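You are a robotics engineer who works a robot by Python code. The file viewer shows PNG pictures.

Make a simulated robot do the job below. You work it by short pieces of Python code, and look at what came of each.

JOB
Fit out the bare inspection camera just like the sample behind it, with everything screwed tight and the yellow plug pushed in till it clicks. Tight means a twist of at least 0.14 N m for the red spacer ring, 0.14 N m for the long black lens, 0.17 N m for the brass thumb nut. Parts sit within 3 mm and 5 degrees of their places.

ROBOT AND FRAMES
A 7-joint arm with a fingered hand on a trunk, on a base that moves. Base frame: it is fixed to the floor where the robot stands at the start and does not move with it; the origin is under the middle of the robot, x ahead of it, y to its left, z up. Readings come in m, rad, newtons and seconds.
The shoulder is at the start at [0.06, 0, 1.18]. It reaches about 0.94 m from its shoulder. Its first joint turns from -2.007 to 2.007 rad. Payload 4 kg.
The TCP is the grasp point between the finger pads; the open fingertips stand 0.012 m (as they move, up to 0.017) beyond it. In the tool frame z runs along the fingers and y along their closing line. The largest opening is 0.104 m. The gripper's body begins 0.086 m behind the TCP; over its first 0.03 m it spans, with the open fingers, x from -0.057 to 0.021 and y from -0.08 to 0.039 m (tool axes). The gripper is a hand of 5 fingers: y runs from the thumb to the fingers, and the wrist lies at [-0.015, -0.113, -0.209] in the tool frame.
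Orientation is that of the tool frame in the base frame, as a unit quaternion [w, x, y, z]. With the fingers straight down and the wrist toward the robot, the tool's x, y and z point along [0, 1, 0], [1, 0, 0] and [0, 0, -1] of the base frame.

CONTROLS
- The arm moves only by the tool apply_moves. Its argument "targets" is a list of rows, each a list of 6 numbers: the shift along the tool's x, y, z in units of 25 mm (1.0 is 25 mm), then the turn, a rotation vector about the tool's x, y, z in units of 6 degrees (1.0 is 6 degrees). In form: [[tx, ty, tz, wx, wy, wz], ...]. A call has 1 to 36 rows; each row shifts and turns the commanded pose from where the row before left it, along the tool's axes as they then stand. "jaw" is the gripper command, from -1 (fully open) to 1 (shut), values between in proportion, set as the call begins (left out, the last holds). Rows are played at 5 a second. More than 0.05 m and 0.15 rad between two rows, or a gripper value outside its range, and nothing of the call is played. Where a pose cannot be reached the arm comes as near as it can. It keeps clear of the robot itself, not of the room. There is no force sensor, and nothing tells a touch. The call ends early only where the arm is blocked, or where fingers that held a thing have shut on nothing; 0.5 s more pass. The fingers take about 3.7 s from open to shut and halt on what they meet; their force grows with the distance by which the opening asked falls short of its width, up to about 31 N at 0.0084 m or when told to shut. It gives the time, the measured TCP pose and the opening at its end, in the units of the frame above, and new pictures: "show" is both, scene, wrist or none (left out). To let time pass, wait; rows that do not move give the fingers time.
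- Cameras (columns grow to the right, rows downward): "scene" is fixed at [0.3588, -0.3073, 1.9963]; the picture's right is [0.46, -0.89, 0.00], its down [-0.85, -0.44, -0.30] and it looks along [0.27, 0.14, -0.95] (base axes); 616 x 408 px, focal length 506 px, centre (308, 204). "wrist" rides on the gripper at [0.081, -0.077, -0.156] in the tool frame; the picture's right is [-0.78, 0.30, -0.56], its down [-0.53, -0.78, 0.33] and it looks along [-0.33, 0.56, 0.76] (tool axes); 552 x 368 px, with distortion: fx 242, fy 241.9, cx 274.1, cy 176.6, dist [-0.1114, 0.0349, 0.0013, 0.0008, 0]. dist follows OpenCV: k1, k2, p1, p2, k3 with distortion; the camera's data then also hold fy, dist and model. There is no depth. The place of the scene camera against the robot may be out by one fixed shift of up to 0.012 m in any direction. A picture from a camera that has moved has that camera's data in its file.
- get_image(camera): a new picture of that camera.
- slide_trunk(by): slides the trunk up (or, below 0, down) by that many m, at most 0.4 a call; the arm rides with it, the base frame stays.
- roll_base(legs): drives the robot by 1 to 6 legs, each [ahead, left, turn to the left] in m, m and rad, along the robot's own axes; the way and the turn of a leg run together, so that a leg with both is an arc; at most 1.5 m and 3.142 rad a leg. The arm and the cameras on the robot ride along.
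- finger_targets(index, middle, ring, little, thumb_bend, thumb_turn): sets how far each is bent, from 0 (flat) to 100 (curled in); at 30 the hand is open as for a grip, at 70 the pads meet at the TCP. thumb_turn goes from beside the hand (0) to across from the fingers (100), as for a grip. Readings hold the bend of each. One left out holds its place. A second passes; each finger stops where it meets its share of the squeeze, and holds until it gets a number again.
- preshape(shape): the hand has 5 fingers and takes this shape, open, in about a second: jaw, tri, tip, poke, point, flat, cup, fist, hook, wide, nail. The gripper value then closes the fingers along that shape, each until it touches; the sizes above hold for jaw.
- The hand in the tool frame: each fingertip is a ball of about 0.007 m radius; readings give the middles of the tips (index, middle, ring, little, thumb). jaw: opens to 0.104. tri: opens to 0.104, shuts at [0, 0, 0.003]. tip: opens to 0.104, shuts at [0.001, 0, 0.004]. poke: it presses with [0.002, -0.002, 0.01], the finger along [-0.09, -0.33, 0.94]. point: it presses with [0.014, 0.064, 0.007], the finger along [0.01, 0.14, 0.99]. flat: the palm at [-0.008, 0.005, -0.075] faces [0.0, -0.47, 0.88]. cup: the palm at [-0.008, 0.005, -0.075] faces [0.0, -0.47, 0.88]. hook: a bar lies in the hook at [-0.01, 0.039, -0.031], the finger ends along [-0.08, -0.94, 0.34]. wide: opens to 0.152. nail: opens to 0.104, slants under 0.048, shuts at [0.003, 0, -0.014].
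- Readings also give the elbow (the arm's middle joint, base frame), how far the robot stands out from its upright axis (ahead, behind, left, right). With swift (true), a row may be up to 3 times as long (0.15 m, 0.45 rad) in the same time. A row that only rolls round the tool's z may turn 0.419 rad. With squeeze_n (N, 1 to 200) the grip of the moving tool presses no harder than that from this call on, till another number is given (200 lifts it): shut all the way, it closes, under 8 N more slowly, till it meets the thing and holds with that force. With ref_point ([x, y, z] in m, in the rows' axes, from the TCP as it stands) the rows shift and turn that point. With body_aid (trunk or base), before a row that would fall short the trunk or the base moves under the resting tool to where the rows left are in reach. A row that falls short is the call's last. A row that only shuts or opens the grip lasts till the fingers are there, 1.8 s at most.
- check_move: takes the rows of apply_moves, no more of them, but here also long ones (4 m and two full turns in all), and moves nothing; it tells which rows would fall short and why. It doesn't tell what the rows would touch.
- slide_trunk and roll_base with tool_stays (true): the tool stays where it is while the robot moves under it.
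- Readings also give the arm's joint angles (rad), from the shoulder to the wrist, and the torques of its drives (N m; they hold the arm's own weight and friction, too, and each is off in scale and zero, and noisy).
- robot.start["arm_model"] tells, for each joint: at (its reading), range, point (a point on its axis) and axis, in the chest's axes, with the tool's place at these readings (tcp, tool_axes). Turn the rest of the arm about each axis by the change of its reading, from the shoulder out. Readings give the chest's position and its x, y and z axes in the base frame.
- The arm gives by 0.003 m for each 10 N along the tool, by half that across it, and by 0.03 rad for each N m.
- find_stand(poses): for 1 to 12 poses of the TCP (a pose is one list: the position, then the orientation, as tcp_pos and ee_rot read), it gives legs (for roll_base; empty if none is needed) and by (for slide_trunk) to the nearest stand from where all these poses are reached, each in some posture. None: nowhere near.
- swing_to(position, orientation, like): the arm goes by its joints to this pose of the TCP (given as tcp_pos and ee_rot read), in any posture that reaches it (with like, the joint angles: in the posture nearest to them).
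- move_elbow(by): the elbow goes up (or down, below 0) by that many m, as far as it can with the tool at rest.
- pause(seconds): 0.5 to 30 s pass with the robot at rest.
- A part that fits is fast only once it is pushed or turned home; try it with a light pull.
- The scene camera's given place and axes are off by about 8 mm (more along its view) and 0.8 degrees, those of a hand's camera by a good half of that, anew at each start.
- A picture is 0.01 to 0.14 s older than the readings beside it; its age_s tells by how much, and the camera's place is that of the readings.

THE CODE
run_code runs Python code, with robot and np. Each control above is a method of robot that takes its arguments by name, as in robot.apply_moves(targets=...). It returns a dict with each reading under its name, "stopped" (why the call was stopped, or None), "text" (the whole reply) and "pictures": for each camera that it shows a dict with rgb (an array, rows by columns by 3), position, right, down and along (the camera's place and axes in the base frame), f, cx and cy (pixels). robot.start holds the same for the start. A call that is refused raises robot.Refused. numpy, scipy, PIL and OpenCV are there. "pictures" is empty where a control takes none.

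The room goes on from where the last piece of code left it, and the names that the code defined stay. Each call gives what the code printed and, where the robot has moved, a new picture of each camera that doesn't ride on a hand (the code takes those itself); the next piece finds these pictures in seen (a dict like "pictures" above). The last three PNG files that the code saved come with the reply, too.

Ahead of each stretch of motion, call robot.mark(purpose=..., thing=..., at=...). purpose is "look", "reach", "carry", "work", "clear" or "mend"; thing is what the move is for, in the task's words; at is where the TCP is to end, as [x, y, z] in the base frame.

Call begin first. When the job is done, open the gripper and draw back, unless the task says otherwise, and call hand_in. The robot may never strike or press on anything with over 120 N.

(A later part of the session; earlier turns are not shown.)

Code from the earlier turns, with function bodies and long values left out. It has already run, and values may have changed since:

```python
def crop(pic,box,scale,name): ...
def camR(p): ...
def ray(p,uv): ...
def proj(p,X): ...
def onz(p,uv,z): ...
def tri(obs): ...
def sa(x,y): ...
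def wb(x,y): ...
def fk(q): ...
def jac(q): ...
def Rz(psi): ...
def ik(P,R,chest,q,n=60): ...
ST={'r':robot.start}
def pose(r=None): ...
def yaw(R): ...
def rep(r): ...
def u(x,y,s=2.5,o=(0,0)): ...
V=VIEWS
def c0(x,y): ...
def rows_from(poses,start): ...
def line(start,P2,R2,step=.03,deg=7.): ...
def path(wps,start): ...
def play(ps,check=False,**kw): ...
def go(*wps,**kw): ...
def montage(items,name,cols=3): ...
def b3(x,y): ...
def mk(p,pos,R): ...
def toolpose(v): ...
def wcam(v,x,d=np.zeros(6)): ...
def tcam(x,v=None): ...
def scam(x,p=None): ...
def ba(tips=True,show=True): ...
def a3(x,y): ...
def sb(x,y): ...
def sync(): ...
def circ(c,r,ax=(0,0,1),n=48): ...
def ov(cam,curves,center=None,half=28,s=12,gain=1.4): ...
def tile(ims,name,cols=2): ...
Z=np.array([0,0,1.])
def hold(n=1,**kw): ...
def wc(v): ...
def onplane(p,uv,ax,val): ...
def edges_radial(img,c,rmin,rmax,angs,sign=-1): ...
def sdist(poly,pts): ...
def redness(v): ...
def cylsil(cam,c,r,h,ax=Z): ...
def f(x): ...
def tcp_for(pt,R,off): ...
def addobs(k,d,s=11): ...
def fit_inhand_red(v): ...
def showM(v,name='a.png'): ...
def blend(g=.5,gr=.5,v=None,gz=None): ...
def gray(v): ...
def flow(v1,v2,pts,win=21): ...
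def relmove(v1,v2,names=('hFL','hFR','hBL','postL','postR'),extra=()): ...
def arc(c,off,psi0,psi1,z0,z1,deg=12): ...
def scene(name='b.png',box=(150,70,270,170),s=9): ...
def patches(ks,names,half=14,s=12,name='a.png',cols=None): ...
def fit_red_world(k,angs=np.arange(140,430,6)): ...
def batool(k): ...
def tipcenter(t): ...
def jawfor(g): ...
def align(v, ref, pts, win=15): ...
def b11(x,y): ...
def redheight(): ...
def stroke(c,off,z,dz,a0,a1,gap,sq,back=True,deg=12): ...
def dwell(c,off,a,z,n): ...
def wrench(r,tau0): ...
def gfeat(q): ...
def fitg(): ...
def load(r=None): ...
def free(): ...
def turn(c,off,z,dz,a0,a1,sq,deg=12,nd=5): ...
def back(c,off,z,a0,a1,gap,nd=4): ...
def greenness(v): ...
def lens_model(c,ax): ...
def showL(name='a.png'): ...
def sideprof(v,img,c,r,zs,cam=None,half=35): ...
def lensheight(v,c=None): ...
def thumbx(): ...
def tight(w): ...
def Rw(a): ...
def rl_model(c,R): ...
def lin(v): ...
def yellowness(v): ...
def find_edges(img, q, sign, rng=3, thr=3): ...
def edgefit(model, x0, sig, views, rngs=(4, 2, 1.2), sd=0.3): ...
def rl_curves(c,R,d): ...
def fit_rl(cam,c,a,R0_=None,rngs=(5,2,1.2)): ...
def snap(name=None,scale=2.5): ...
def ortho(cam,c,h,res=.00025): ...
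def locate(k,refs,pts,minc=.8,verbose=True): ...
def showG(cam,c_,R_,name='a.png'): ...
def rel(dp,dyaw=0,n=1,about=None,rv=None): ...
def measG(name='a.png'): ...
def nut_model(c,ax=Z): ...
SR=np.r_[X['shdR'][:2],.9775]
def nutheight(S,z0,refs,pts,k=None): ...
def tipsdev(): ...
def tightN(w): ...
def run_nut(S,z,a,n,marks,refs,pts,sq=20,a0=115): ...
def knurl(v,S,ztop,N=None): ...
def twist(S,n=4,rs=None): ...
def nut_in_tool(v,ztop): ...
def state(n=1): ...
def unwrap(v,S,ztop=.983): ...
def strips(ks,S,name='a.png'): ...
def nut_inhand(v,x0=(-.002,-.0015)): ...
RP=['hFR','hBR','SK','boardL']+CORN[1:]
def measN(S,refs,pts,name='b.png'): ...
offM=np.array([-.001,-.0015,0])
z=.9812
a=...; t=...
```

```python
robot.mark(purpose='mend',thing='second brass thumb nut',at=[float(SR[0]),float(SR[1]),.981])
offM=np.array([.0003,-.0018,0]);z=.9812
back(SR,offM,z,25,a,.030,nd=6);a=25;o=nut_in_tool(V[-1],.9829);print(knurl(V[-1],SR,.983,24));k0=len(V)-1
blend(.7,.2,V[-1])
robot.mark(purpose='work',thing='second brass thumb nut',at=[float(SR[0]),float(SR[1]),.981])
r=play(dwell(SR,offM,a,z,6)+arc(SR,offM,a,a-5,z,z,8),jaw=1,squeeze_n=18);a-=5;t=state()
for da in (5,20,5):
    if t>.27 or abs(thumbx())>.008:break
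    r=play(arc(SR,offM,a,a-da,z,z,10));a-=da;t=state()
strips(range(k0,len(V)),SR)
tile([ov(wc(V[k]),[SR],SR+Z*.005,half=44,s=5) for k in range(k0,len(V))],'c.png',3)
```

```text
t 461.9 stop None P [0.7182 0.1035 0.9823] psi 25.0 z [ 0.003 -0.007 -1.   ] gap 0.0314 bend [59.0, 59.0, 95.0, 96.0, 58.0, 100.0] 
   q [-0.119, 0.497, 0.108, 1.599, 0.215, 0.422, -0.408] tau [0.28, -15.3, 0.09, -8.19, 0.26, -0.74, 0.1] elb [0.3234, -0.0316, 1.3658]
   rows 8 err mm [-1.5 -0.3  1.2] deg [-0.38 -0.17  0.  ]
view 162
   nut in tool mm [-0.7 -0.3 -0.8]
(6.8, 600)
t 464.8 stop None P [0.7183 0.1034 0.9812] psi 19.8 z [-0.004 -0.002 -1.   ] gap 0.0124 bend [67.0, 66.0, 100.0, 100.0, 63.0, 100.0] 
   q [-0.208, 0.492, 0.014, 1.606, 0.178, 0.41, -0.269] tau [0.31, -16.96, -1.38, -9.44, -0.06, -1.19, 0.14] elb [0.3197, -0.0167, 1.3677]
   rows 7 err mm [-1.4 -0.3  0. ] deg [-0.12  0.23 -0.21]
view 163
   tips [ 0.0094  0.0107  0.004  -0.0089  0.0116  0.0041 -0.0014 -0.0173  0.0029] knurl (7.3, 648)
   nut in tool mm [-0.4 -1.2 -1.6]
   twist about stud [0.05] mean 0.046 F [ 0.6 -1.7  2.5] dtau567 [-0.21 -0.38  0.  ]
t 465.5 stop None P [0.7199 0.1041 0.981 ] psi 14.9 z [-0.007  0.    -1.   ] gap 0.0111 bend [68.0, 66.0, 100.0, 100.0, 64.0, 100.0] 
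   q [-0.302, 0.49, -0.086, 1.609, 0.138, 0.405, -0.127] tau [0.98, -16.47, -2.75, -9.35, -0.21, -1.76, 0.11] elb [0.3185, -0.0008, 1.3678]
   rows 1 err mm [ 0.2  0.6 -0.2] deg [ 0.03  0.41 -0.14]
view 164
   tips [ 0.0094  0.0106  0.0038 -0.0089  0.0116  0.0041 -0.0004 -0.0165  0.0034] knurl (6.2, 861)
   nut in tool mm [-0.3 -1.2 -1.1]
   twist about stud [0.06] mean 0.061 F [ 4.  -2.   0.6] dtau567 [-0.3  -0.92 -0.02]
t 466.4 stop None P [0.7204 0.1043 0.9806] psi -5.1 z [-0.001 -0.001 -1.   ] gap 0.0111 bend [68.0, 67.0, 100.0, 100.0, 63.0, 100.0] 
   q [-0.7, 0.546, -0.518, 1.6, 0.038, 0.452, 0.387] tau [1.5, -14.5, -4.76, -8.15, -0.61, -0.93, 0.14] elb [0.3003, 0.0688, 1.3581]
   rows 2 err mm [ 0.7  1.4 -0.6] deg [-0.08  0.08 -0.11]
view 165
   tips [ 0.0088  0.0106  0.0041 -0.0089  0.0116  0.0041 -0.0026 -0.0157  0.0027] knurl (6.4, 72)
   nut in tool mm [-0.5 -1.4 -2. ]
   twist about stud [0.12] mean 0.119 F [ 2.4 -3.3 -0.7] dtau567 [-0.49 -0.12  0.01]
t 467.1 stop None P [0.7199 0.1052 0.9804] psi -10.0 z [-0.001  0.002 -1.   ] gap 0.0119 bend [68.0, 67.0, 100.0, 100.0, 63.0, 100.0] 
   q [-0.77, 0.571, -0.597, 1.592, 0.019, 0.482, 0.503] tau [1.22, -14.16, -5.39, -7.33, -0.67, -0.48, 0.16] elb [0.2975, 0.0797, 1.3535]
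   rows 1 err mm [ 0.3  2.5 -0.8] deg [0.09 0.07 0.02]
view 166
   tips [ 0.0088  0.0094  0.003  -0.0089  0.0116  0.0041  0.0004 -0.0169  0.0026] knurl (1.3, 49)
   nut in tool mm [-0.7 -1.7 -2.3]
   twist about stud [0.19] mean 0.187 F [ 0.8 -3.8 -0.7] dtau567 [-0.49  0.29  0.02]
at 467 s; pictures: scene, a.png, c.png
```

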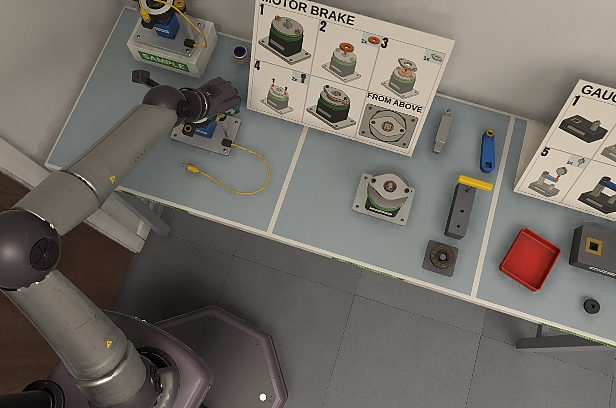

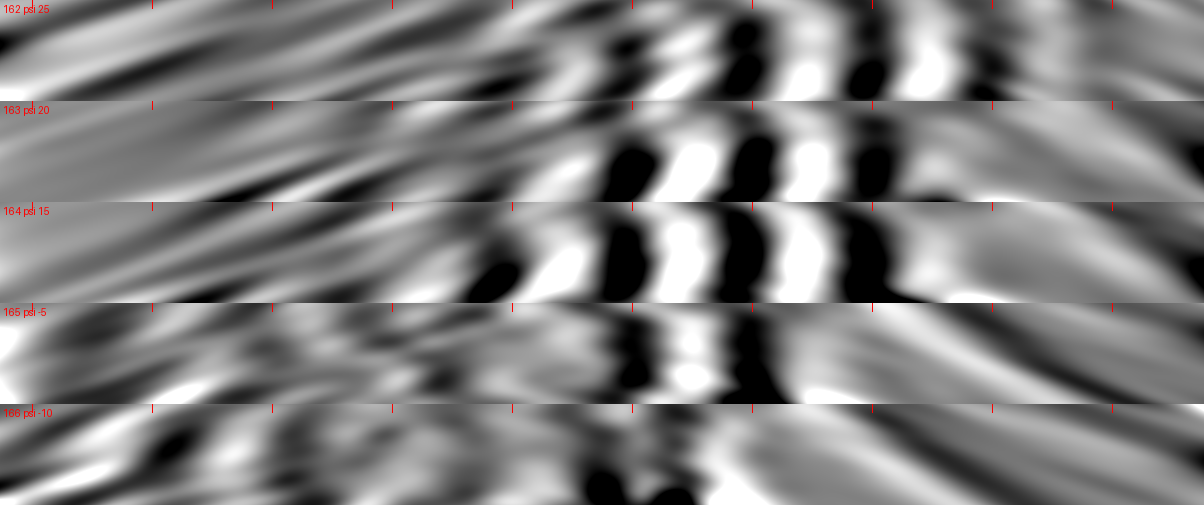

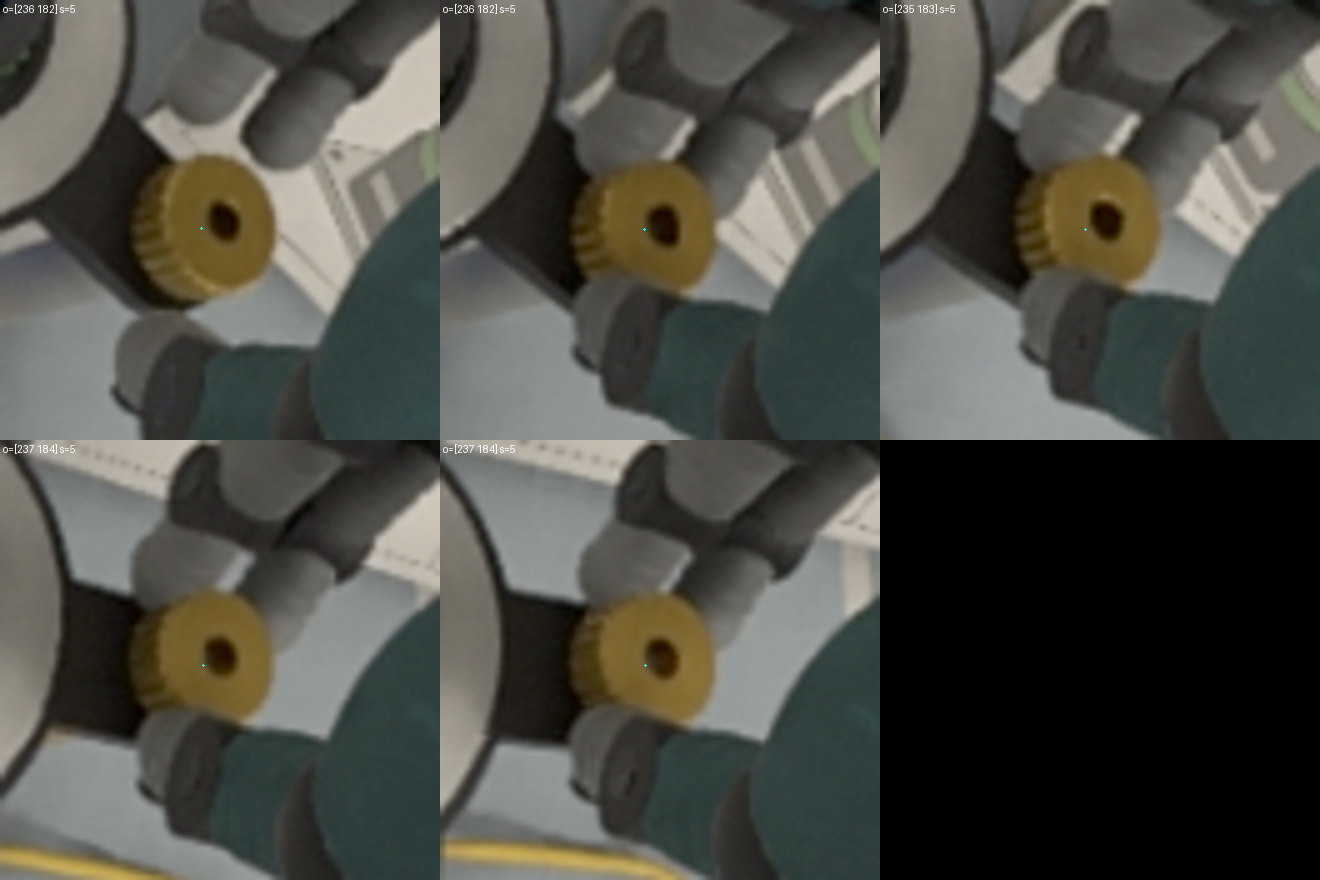

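```python
k0=len(V)-1
for sq,da in ((25,7),(200,7),(200,7),(200,7),(200,7)):
    r=play(arc(SR,offM,a,a-da,z,z,4 if sq==25 else 8),jaw=1,squeeze_n=sq);a-=da;t=state()
    if t>.3 or abs(thumbx())>.008:break
strips(range(k0,len(V)),SR)
tile([ov(wc(V[k]),[SR],SR+Z*.005,half=44,s=5) for k in range(k0,len(V))],'c.png',3)
```

```text
t 468.1 stop None P [0.7205 0.1046 0.9814] psi -16.7 z [ 0.002  0.001 -1.   ] gap 0.0098 bend [70.0, 67.0, 100.0, 100.0, 63.0, 100.0] 
   q [-0.848, 0.613, -0.688, 1.569, 0.005, 0.534, 0.651] tau [2.35, -14.56, -5.74, -7.23, -0.77, -0.62, 0.13] elb [0.2956, 0.0981, 1.345]
   rows 2 err mm [0.9 2.1 0.2] deg [ 0.07 -0.09  0.33]
view 167
   tips [ 0.0083  0.009   0.003  -0.0099  0.0108  0.0036 -0.0005 -0.0166  0.0029] knurl (14.9, 212)
   nut in tool mm [-1.7 -1.4 -1.7]
   twist about stud [0.12] mean 0.123 F [ 2.1 -3.9 -1. ] dtau567 [-0.51  0.08  0.  ]
t 468.8 stop None P [0.7199 0.1047 0.9821] psi -23.9 z [ 0.007 -0.003 -1.   ] gap 0.0086 bend [70.0, 67.0, 100.0, 100.0, 63.0, 100.0] 
   q [-0.918, 0.66, -0.771, 1.541, -0.003, 0.6, 0.796] tau [2.53, -14.5, -7.41, -7.96, -1.09, -1.08, 0.26] elb [0.2888, 0.1182, 1.3351]
   rows 1 err mm [0.5 2.4 0.9] deg [-0.16 -0.38  0.08]
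view 168
   tips [ 0.0105  0.007   0.0027 -0.0094  0.0118  0.0039 -0.0014 -0.0158  0.0025] knurl (4.1, 132)
   nut in tool mm [-1.5 -0.7 -1.5]
   twist about stud [0.18] mean 0.183 F [ 5.3 -4.6 -0.6] dtau567 [-0.75 -0.46  0.13]
t 469.5 stop None P [0.7203 0.105  0.9809] psi -30.7 z [ 0.001 -0.006 -1.   ] gap 0.0086 bend [70.0, 66.0, 100.0, 100.0, 63.0, 100.0] 
   q [-0.958, 0.707, -0.827, 1.499, 0.0, 0.688, 0.911] tau [2.59, -15.51, -7.89, -6.97, -1.21, -0.53, 0.19] elb [0.2906, 0.1343, 1.3237]
   rows 1 err mm [ 1.   2.8 -0.3] deg [-0.36 -0.07  0.33]
view 169
   tips [ 0.0103  0.0071  0.0031 -0.0094  0.0118  0.0039 -0.0011 -0.0148  0.0016] knurl (0.3, 170)
   nut in tool mm [-1.8 -0.7 -2. ]
   twist about stud [0.15] mean 0.147 F [ 2.4 -5.   0.7] dtau567 [-0.79  0.04  0.04]
t 470.2 stop None P [0.7254 0.1021 0.981 ] psi -37.9 z [ 0.005 -0.002 -1.   ] gap 0.008 bend [71.0, 70.0, 100.0, 100.0, 69.0, 96.0] 
   q [-0.981, 0.756, -0.876, 1.452, 0.01, 0.768, 1.028] tau [-1.9, -17.15, -4.43, -3.85, -0.46, 1.88, -0.22] elb [0.2931, 0.1499, 1.3144]
   rows 1 err mm [ 6.2  0.1 -0.2] deg [-0.11 -0.31  0.1 ]
view 170
   tips [ 0.0068  0.0051  0.0025 -0.0086  0.0071  0.0016  0.0119  0.0036 -0.004 ] knurl (4.8, 87)
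   nut in tool mm [-3.4 -6.8 -2.6]
   twist about stud [0.06] mean 0.063 F [-11.9  -0.9   2.8] dtau567 [ 0.05  2.35 -0.35]
at 470 s; pictures: scene, a.png, c.png
```

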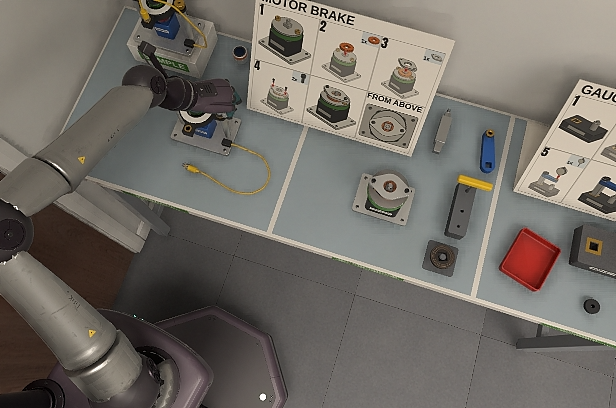

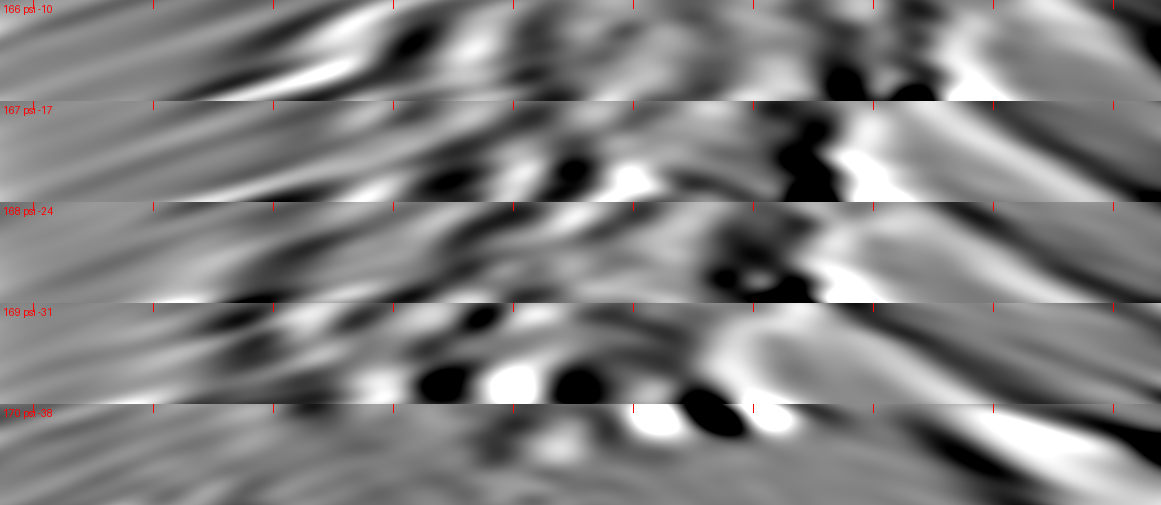

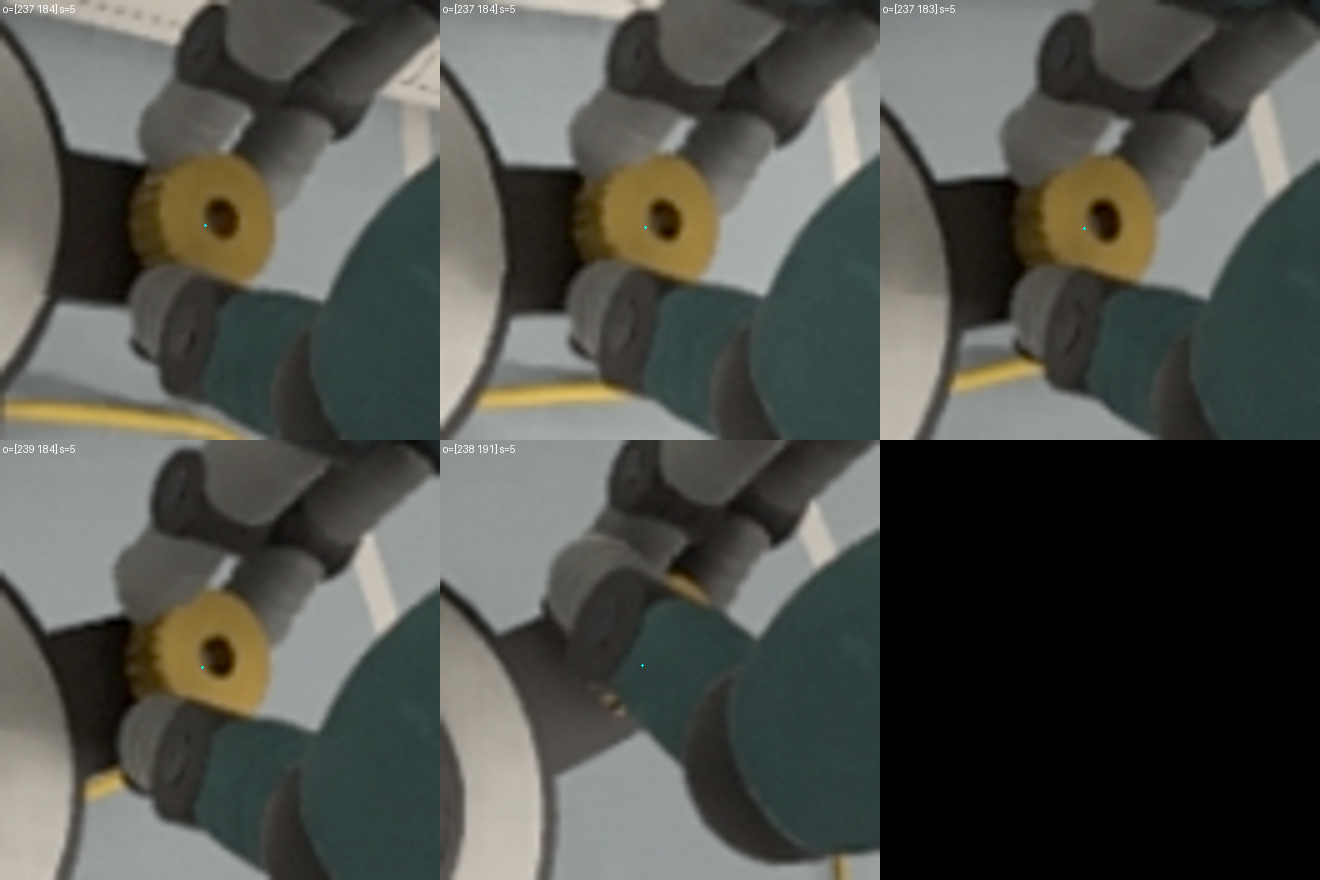

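```python
robot.mark(purpose='mend',thing='second brass thumb nut',at=[float(SR[0]),float(SR[1]),.981])
offM=np.array([-.0015,-.0018,0]);z=.9812
back(SR,offM,z,35,a,.028,nd=6);a=35;o=nut_in_tool(V[-1],.9829);print(knurl(V[-1],SR,.983,24));k0=len(V)-1
robot.mark(purpose='work',thing='second brass thumb nut',at=[float(SR[0]),float(SR[1]),.981])
err=(o-offM)*[1,1,0]
if np.linalg.norm(err)>.0012:
    ST['cmd']=(ST['cmd'][0]-Rz(a)@err*.6,ST['cmd'][1]);play(dwell(SR,offM,a,z,1));snap();nut_in_tool(V[-1],.9829)
r=rep(robot.finger_targets(index=70,middle=70,thumb_bend=67));t=state()
for da in (8,8):
    if t>.3 or abs(thumbx())>.008:break
    r=play(arc(SR,offM,a,a-da,z,z,8));a-=da;t=state()
strips(range(k0,len(V)),SR)
tile([ov(wc(V[k]),[SR],SR+Z*.005,half=44,s=5) for k in range(k0,len(V))],'c.png',3)
```

```text
t 473.6 stop None P [0.7189 0.1059 0.9805] psi 35.0 z [-0.001 -0.006 -1.   ] gap 0.0286 bend [59.0, 59.0, 95.0, 96.0, 59.0, 100.0] 
   q [0.01, 0.534, 0.244, 1.56, 0.293, 0.487, -0.667] tau [0.29, -15.51, 0.54, -8.57, 0.34, -0.57, 0.12] elb [0.3382, -0.052, 1.3611]
   rows 11 err mm [ 0.4  0.3 -0.6] deg [-0.36  0.06 -0.03]
view 171
   nut in tool mm [-1.1 -2.1 -2.7]
(3.6, 851)
t 474.9 stop None P [0.7195 0.1047 0.9819] psi 34.8 z [-0.001 -0.002 -1.   ] gap 0.0136 bend [63.0, 66.0, 95.0, 96.0, 68.0, 100.0] 
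   q [0.014, 0.534, 0.246, 1.557, 0.297, 0.49, -0.668] tau [-0.31, -13.8, 0.56, -7.36, 0.3, -0.85, 0.12] elb [0.3385, -0.056, 1.3589]
view 172
   tips [ 0.0077  0.0113  0.0061 -0.011   0.0094  0.0058  0.0006 -0.0172  0.0034] knurl (3.2, 937)
   nut in tool mm [-1.2 -2.1 -1.2]
   twist about stud [0.01] mean 0.009 F [ 2.5  1.2 -4.1] dtau567 [-0.03 -0.22 -0.02]
t 475.6 stop None P [0.7212 0.1066 0.9808] psi 26.9 z [ 0.001  0.002 -1.   ] gap 0.0148 bend [65.0, 67.0, 95.0, 96.0, 68.0, 100.0] 
   q [-0.096, 0.51, 0.131, 1.585, 0.255, 0.436, -0.476] tau [0.47, -14.06, -1.41, -7.25, -0.28, -0.65, 0.04] elb [0.3309, -0.0358, 1.3689]
   rows 1 err mm [ 2.4  1.1 -0.4] deg [ 0.1  -0.06 -0.09]
view 173
   tips [ 0.0074  0.0098  0.0061 -0.0108  0.0097  0.0064 -0.0019 -0.0187  0.0042] knurl (3.7, 1215)
   nut in tool mm [-1.4 -3.  -1.7]
   twist about stud [0.03] mean 0.033 F [ 0.8 -2.3 -3. ] dtau567 [-0.5   0.07 -0.09]
t 476.5 stop None P [0.7213 0.1061 0.9806] psi 19.0 z [-0.001  0.006 -1.   ] gap 0.0149 bend [65.0, 67.0, 95.0, 96.0, 70.0, 100.0] 
   q [-0.23, 0.494, -0.012, 1.604, 0.199, 0.407, -0.265] tau [0.08, -12.67, -1.47, -6.76, -0.12, -0.42, 0.1] elb [0.322, -0.0133, 1.3647]
   rows 1 err mm [ 2.2  0.8 -0.6] deg [ 0.32  0.05 -0.04]
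view 174
   tips [ 0.0074  0.0098  0.0061 -0.0108  0.0097  0.0064 -0.0035 -0.0181  0.005 ] knurl (3.6, 721)
   nut in tool mm [-1.4 -3.1 -2. ]
   twist about stud [0.08] mean 0.076 F [ 0.5 -1.1 -4.6] dtau567 [-0.25  0.38 -0.02]
at 476 s; pictures: scene, a.png, c.png
```

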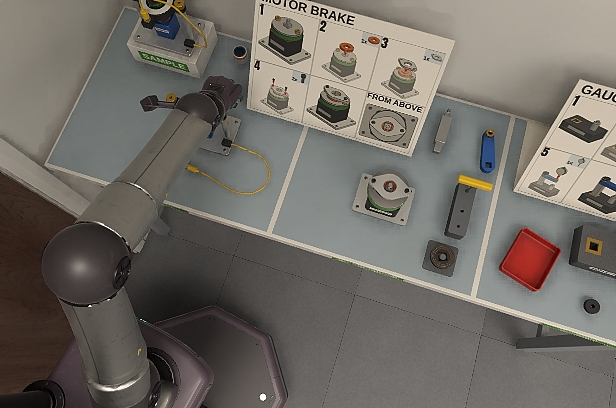

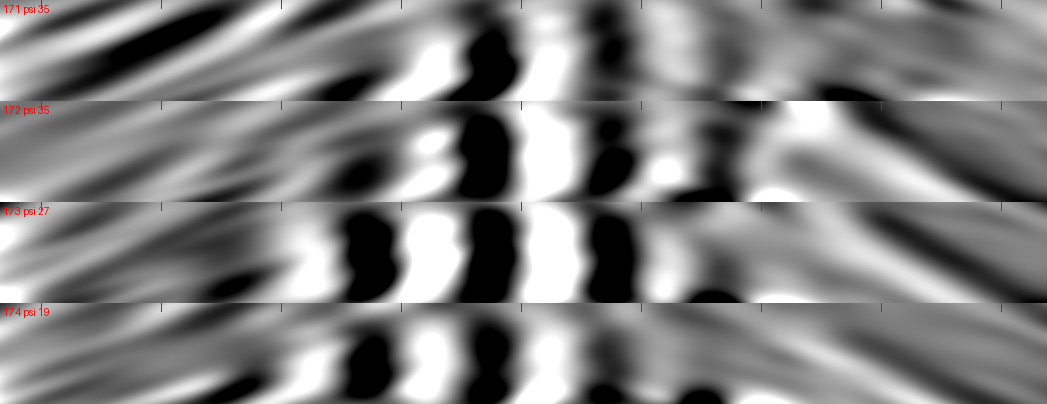

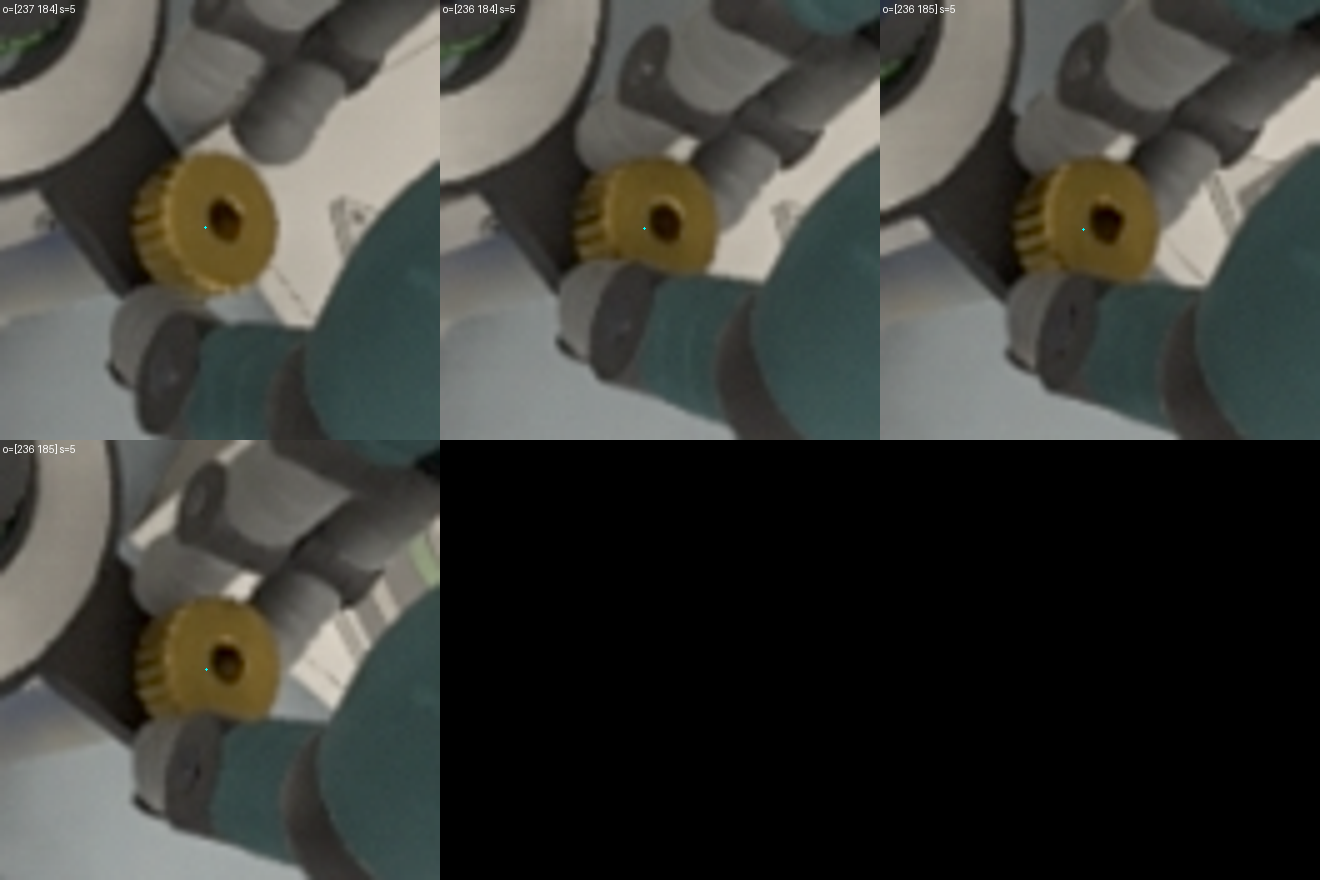

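```python
import inspect
print(a,z,offM)
print(ST['cmd'])
print(ST['r'].keys())
print(ST['r']['text'])
state()
from PIL import Image
Image.fromarray(V[-1]['rgb']).resize((1104,736),Image.LANCZOS).save('w.png')
```

```text
19 0.9812 [-0.0015 -0.0018  0.    ]
(array([0.7191, 0.1053, 0.9812]), array([[-0.3256,  0.9455,  0.    ],
       [ 0.9455,  0.3256,  0.    ],
       [ 0.    ,  0.    , -1.    ]]))
dict_keys(['stopped', 'text', 'clock', 'tcp_pos', 'ee_rot', 'finger_gap', 'shape', 'bend', 'fingertips', 'joint angles', 'joint torques', 'elbow', "joints allow a turn about the tool's z of", 'trunk travel left (down, up)', 'robot x, y, heading', 'stands out', 'chest position', 'chest axes', 'pictures'])
clock: 476.5
tcp_pos: [0.7213, 0.1061, 0.9806]
ee_rot: [-0.002, 0.581, 0.814, 0.002]
finger_gap: 0.0149
shape: fingers
bend: [65.0, 67.0, 95.0, 96.0, 70.0, 100.0]
fingertips: [[0.0074, 0.0098, 0.0061], [-0.0108, 0.0097, 0.0064], [-0.0249, -0.0066, -0.0552], [-0.036, -0.0077, -0.0621], [-0.0035, -0.0181, 0.005]]
joint angles: [-0.23, 0.494, -0.012, 1.604, 0.199, 0.407, -0.265]
joint torques: [0.08, -12.67, -1.47, -6.76, -0.12, -0.42, 0.1]
elbow: [0.322, -0.0133, 1.3647]
joints allow a turn about the tool's z of: [2.443, -2.269]
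trunk travel left (down, up): [-0.639, 0.351]
robot x, y, heading: [0.0974, -0.0503, -0.003]
stands out: [0.672, 0.276, 0.276, 0.276]
chest position: [0.101, -0.05, 1.059]
chest axes: [[1.0, -0.0001, -0.0013], [0.0001, 1.0, -0.0011], [0.0013, 0.0011, 1.0]]
view 175
   tips [ 0.0074  0.0098  0.0061 -0.0108  0.0097  0.0064 -0.0035 -0.0181  0.005 ] knurl (3.5, 664)
   nut in tool mm [-1.5 -3.1 -2. ]
   twist about stud [0.08] mean 0.076 F [ 0.5 -1.1 -4.6] dtau567 [-0.25  0.38 -0.02]
at 476 s; pictures: w.png
```

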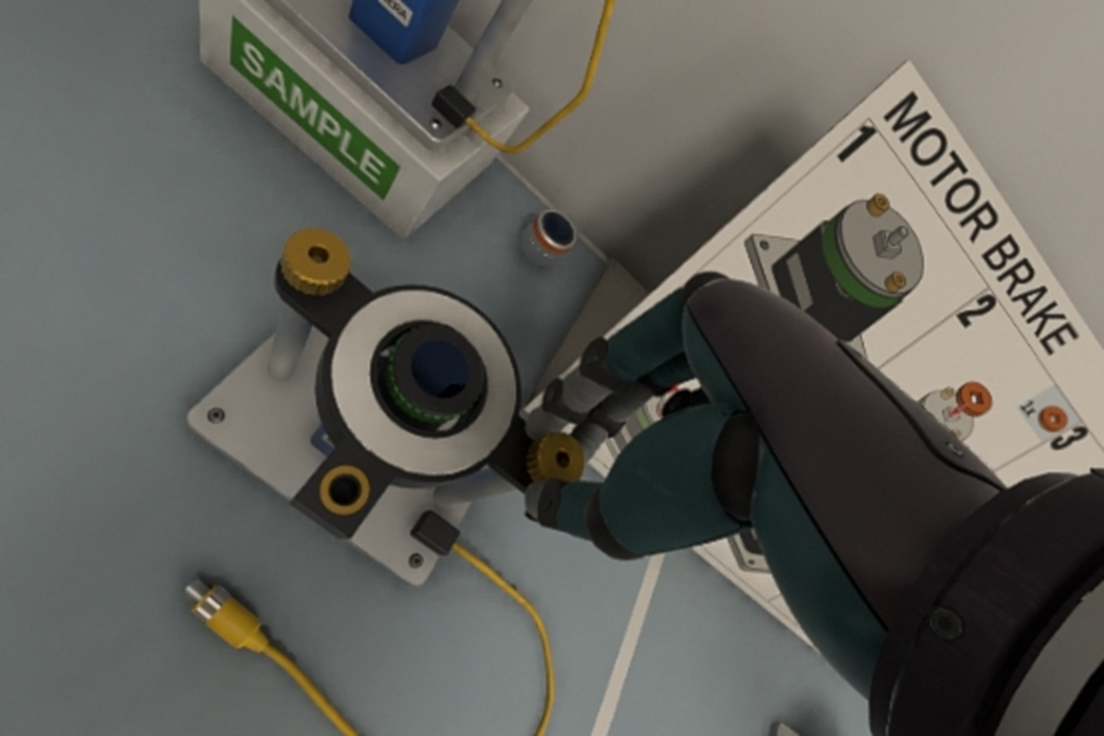

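```python
robot.mark(purpose="work",thing="brass thumb nut",at=[0.720,0.105,0.982])
def step_turn(da,z1,off=None):
    global a,z,offM
    if off is not None: offM=np.array(off)
    ps=arc(SR,offM,a,a-da,z,z1,deg=4)
    r=play(ps)
    a=a-da; z=z1
    print('a',a,r['bend'],r['finger_gap'])
    state(8)
step_turn(8,0.9825)
strips([172,174,len(V)-1],SR)
Image.fromarray(V[-1]['rgb'][170:290,220:360]).resize((980,840),Image.LANCZOS).save('w.png')
```

```text
t 477.5 stop None P [0.7197 0.1052 0.9803] psi 11.2 z [ 0.001  0.004 -1.   ] gap 0.014 bend [62.0, 66.0, 95.0, 96.0, 68.0, 100.0] 
   q [-0.389, 0.492, -0.18, 1.616, 0.129, 0.396, -0.037] tau [-0.86, -16.03, -1.5, -8.38, 0.11, -1.25, 0.3] elb [0.3149, 0.0129, 1.3674]
   rows 2 err mm [ 0.3  0.  -2.2] deg [ 0.25 -0.06  0.2 ]
a 11 [62.0, 66.0, 95.0, 96.0, 68.0, 100.0] 0.014
view 176
   tips [ 0.009   0.0101  0.0056 -0.0103  0.0098  0.0055 -0.0024 -0.0178  0.004 ] knurl (2.7, 369)
   nut in tool mm [-0.8 -2.8 -2.7]
   twist about stud [0.18 0.16 0.01 0.01 0.02 0.06 0.02 0.08] mean 0.067 F [ 0.7 -0.4 -1.3] dtau567 [-0.04 -0.02  0.03]
at 481 s; pictures: scene, a.png, w.png
```

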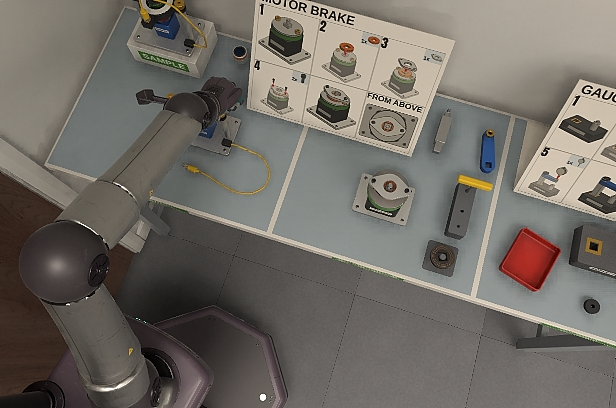

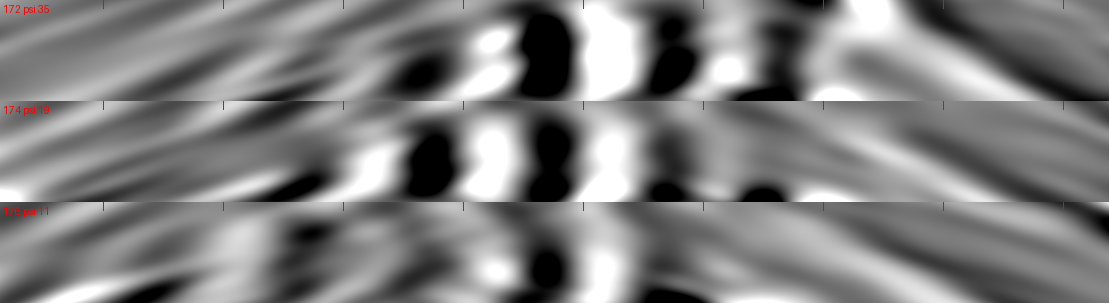

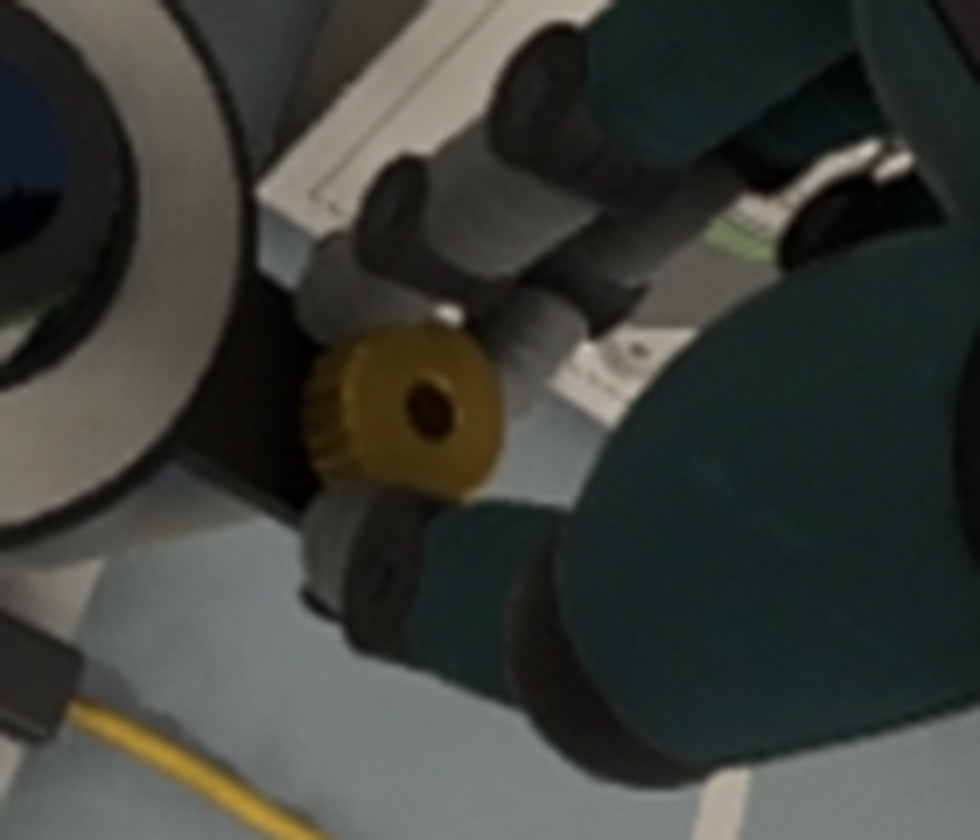

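```python
r=robot.finger_targets(index=76,middle=76,thumb_bend=80); rep(r); ST['r']=r
state(6)
Image.fromarray(V[-1]['rgb'][170:290,220:360]).resize((980,840),Image.LANCZOS).save('w.png')
```

```text
t 482.0 stop None P [0.717  0.1038 0.9824] psi 11.0 z [-0.003  0.003 -1.   ] gap 0.015 bend [58.0, 66.0, 95.0, 96.0, 69.0, 100.0] 
   q [-0.389, 0.49, -0.183, 1.616, 0.127, 0.401, -0.035] tau [-0.8, -14.57, -0.84, -10.41, 0.34, -2.35, 0.34] elb [0.3131, 0.0133, 1.3681]
view 177
   tips [ 0.0059  0.0163  0.0074 -0.011   0.0116  0.0045  0.0036 -0.014   0.0037] knurl (12.9, 426)
   nut in tool mm [ 0.3 -0.  -1.5]
   twist about stud [0.1  0.01 0.03 0.12 0.11 0.08] mean 0.074 F [ 8.2  3.4 -2.7] dtau567 [ 0.31 -1.54  0.2 ]
at 485 s; pictures: scene, w.png
```

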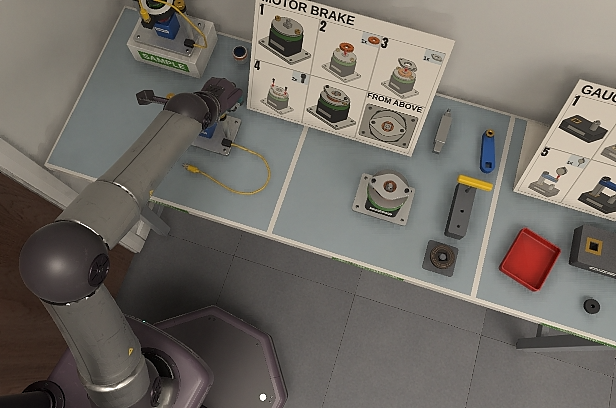

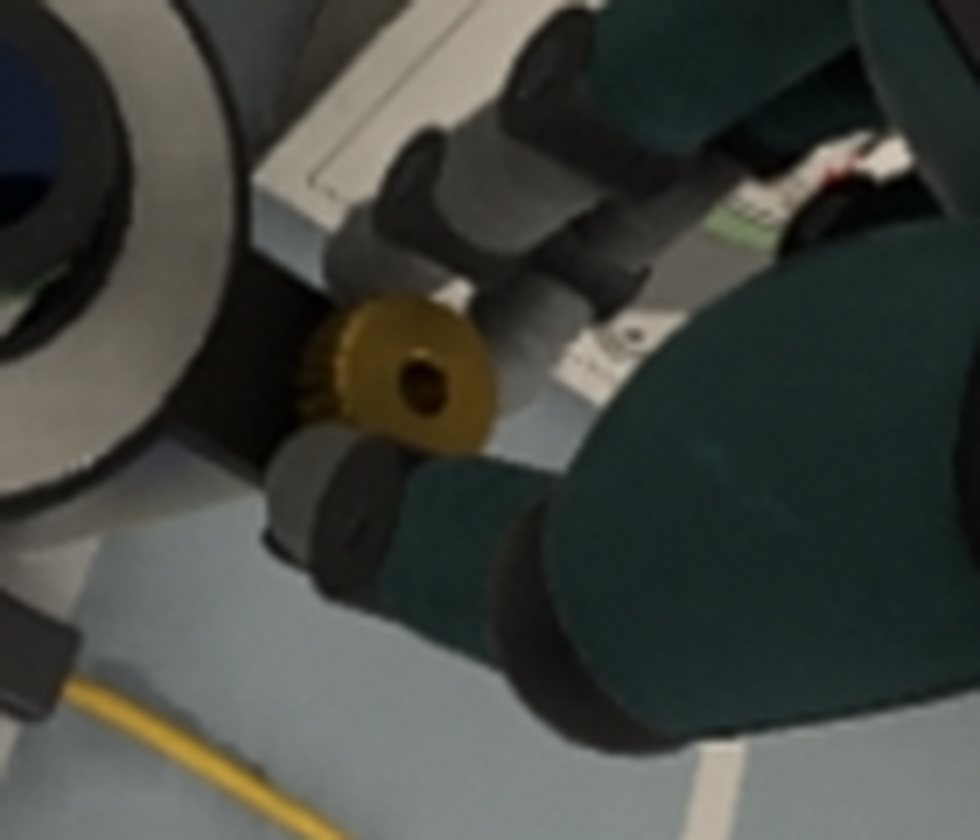

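```python
step_turn(8,0.9825)
Image.fromarray(V[-1]['rgb'][170:290,220:360]).resize((980,840),Image.LANCZOS).save('w.png')
```

```text
t 485.4 stop None P [0.7166 0.1042 0.9825] psi 3.2 z [-0.004  0.001 -1.   ] gap 0.0153 bend [58.0, 65.0, 95.0, 96.0, 68.0, 100.0] 
   q [-0.545, 0.506, -0.344, 1.614, 0.063, 0.417, 0.188] tau [-1.11, -15.01, -1.47, -10.11, 0.25, -2.41, 0.37] elb [0.3072, 0.0373, 1.3646]
   rows 2 err mm [-3.  -0.7  0. ] deg [0.07 0.25 0.24]
a 3 [58.0, 65.0, 95.0, 96.0, 68.0, 100.0] 0.0153
view 178
   tips [ 0.0059  0.0163  0.0074 -0.0111  0.0122  0.006   0.0035 -0.0136  0.004 ] knurl (7.2, 193)
   nut in tool mm [-0.2  0.6 -0.8]
   twist about stud [0.08 0.08 0.1  0.05 0.1  0.11 0.09 0.12] mean 0.091 F [ 7.5  3.3 -2.1] dtau567 [ 0.35 -1.5   0.24]
at 489 s; pictures: scene, w.png
```

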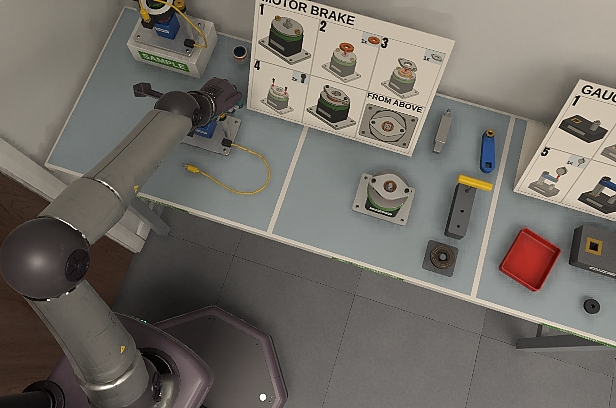

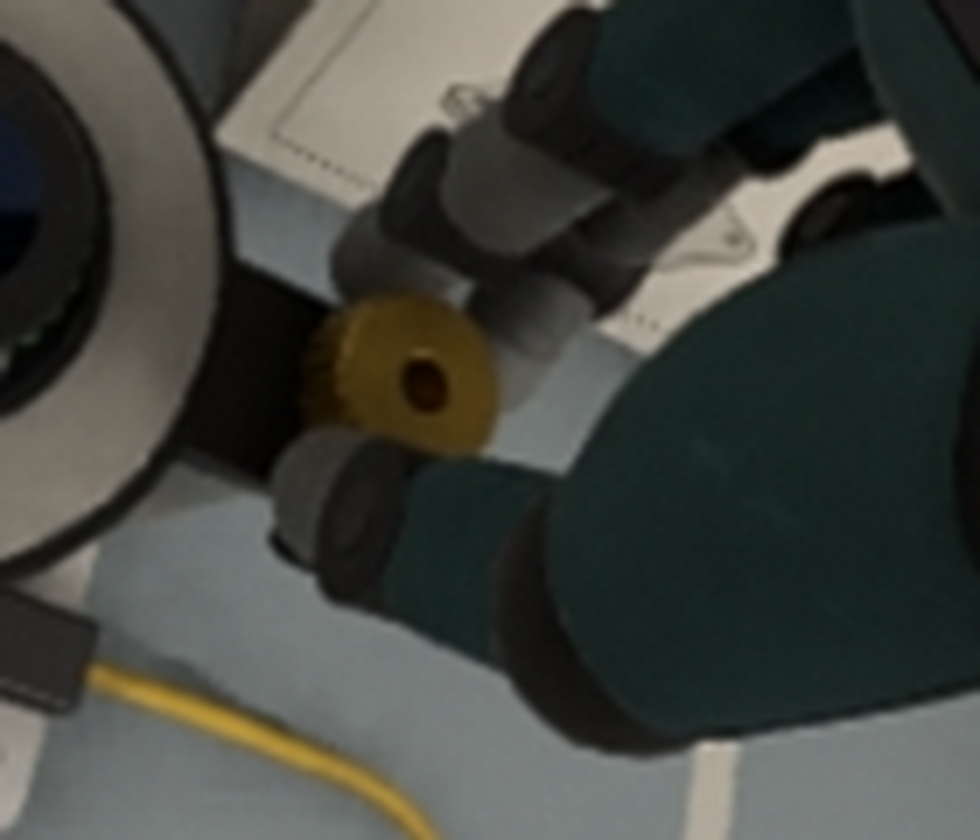

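```python
strips([174,176,177,178],SR)
ims=[]
for k in [174,176,177,178]:
    im=V[k]['rgb'][205:245,255:297].astype(float)
    im=np.clip(im*2.2,0,255).astype(np.uint8)
    ims.append(np.array(Image.fromarray(im).resize((504,480),Image.BICUBIC)))
Image.fromarray(np.vstack([np.hstack(ims[:2]),np.hstack(ims[2:])])).save('w.png')
```

```text
at 489 s; pictures: a.png, w.png
```

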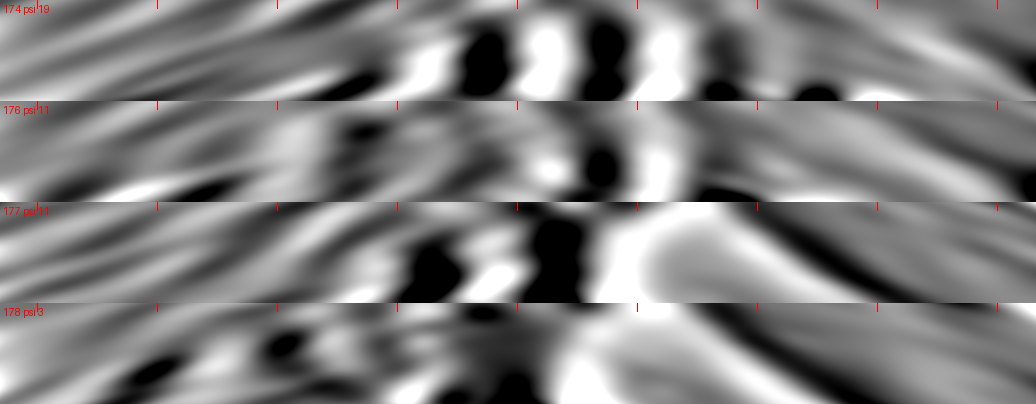

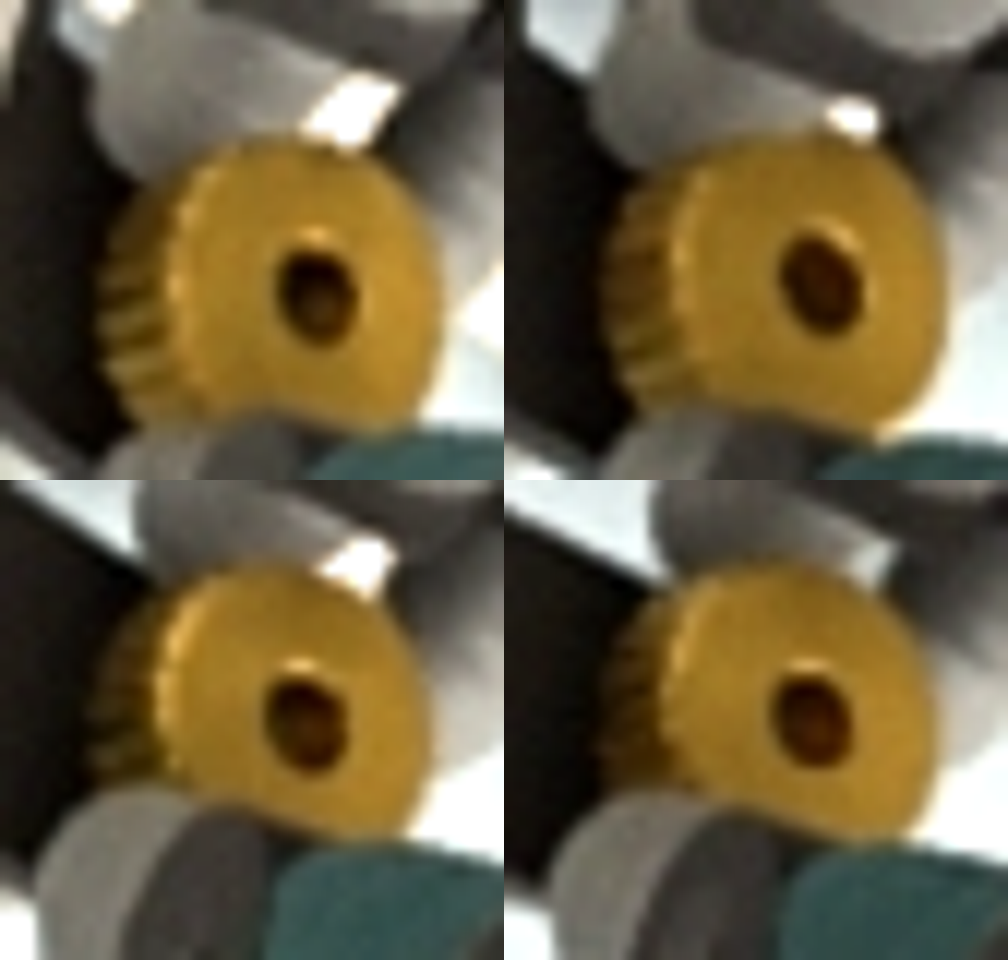

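```python
import cv2
from scipy import ndimage as ndi
ims=[robot.get_image(camera='wrist')['pictures']['wrist']['rgb'].astype(float) for _ in range(6)]
avg=np.mean(ims,0)
print(np.std([i[210:240,260:290] for i in ims],axis=0).mean())
def big(im):
    g=im[208:238,258:280].astype(float)[...,0]
    g=np.log(g+5); g=g-ndi.gaussian_filter(g,1.5)
    g=np.clip(128+g*600,0,255).astype(np.uint8)
    return np.array(Image.fromarray(g).resize((330,450),Image.BICUBIC))
Image.fromarray(np.hstack([big(V[k]['rgb']) for k in [176,177,178]]+[big(avg)])).save('w.png')
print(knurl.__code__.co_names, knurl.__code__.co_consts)
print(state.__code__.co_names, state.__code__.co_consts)
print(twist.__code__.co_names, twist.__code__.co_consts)
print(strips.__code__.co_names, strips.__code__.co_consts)
```

```text
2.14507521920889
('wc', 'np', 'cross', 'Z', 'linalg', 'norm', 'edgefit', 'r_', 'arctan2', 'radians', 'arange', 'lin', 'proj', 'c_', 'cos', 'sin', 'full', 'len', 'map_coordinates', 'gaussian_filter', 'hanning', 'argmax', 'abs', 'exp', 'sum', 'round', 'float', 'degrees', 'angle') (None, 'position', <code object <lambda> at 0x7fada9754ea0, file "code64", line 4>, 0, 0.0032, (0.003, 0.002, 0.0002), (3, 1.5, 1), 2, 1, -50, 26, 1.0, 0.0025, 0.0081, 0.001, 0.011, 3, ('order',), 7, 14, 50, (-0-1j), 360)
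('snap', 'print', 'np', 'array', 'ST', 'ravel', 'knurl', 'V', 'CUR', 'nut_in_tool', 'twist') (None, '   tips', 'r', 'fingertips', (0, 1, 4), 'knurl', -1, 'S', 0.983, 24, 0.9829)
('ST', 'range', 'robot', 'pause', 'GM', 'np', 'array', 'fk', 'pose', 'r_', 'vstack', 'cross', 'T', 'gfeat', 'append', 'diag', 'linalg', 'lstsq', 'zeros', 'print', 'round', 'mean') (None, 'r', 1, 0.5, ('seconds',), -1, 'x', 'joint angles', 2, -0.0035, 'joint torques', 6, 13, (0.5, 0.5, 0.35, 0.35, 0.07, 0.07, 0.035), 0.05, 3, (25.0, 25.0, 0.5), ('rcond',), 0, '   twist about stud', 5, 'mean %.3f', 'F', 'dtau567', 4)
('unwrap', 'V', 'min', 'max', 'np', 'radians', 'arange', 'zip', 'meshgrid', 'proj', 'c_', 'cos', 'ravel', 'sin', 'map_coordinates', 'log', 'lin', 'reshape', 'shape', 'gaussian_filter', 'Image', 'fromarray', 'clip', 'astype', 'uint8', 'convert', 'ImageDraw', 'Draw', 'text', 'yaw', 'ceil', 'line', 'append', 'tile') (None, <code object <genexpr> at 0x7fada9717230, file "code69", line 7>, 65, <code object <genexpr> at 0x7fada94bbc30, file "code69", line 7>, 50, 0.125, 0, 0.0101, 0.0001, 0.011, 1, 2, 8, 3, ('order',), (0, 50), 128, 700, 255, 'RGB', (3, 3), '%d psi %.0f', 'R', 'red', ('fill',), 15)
at 489 s; pictures: w.png
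```

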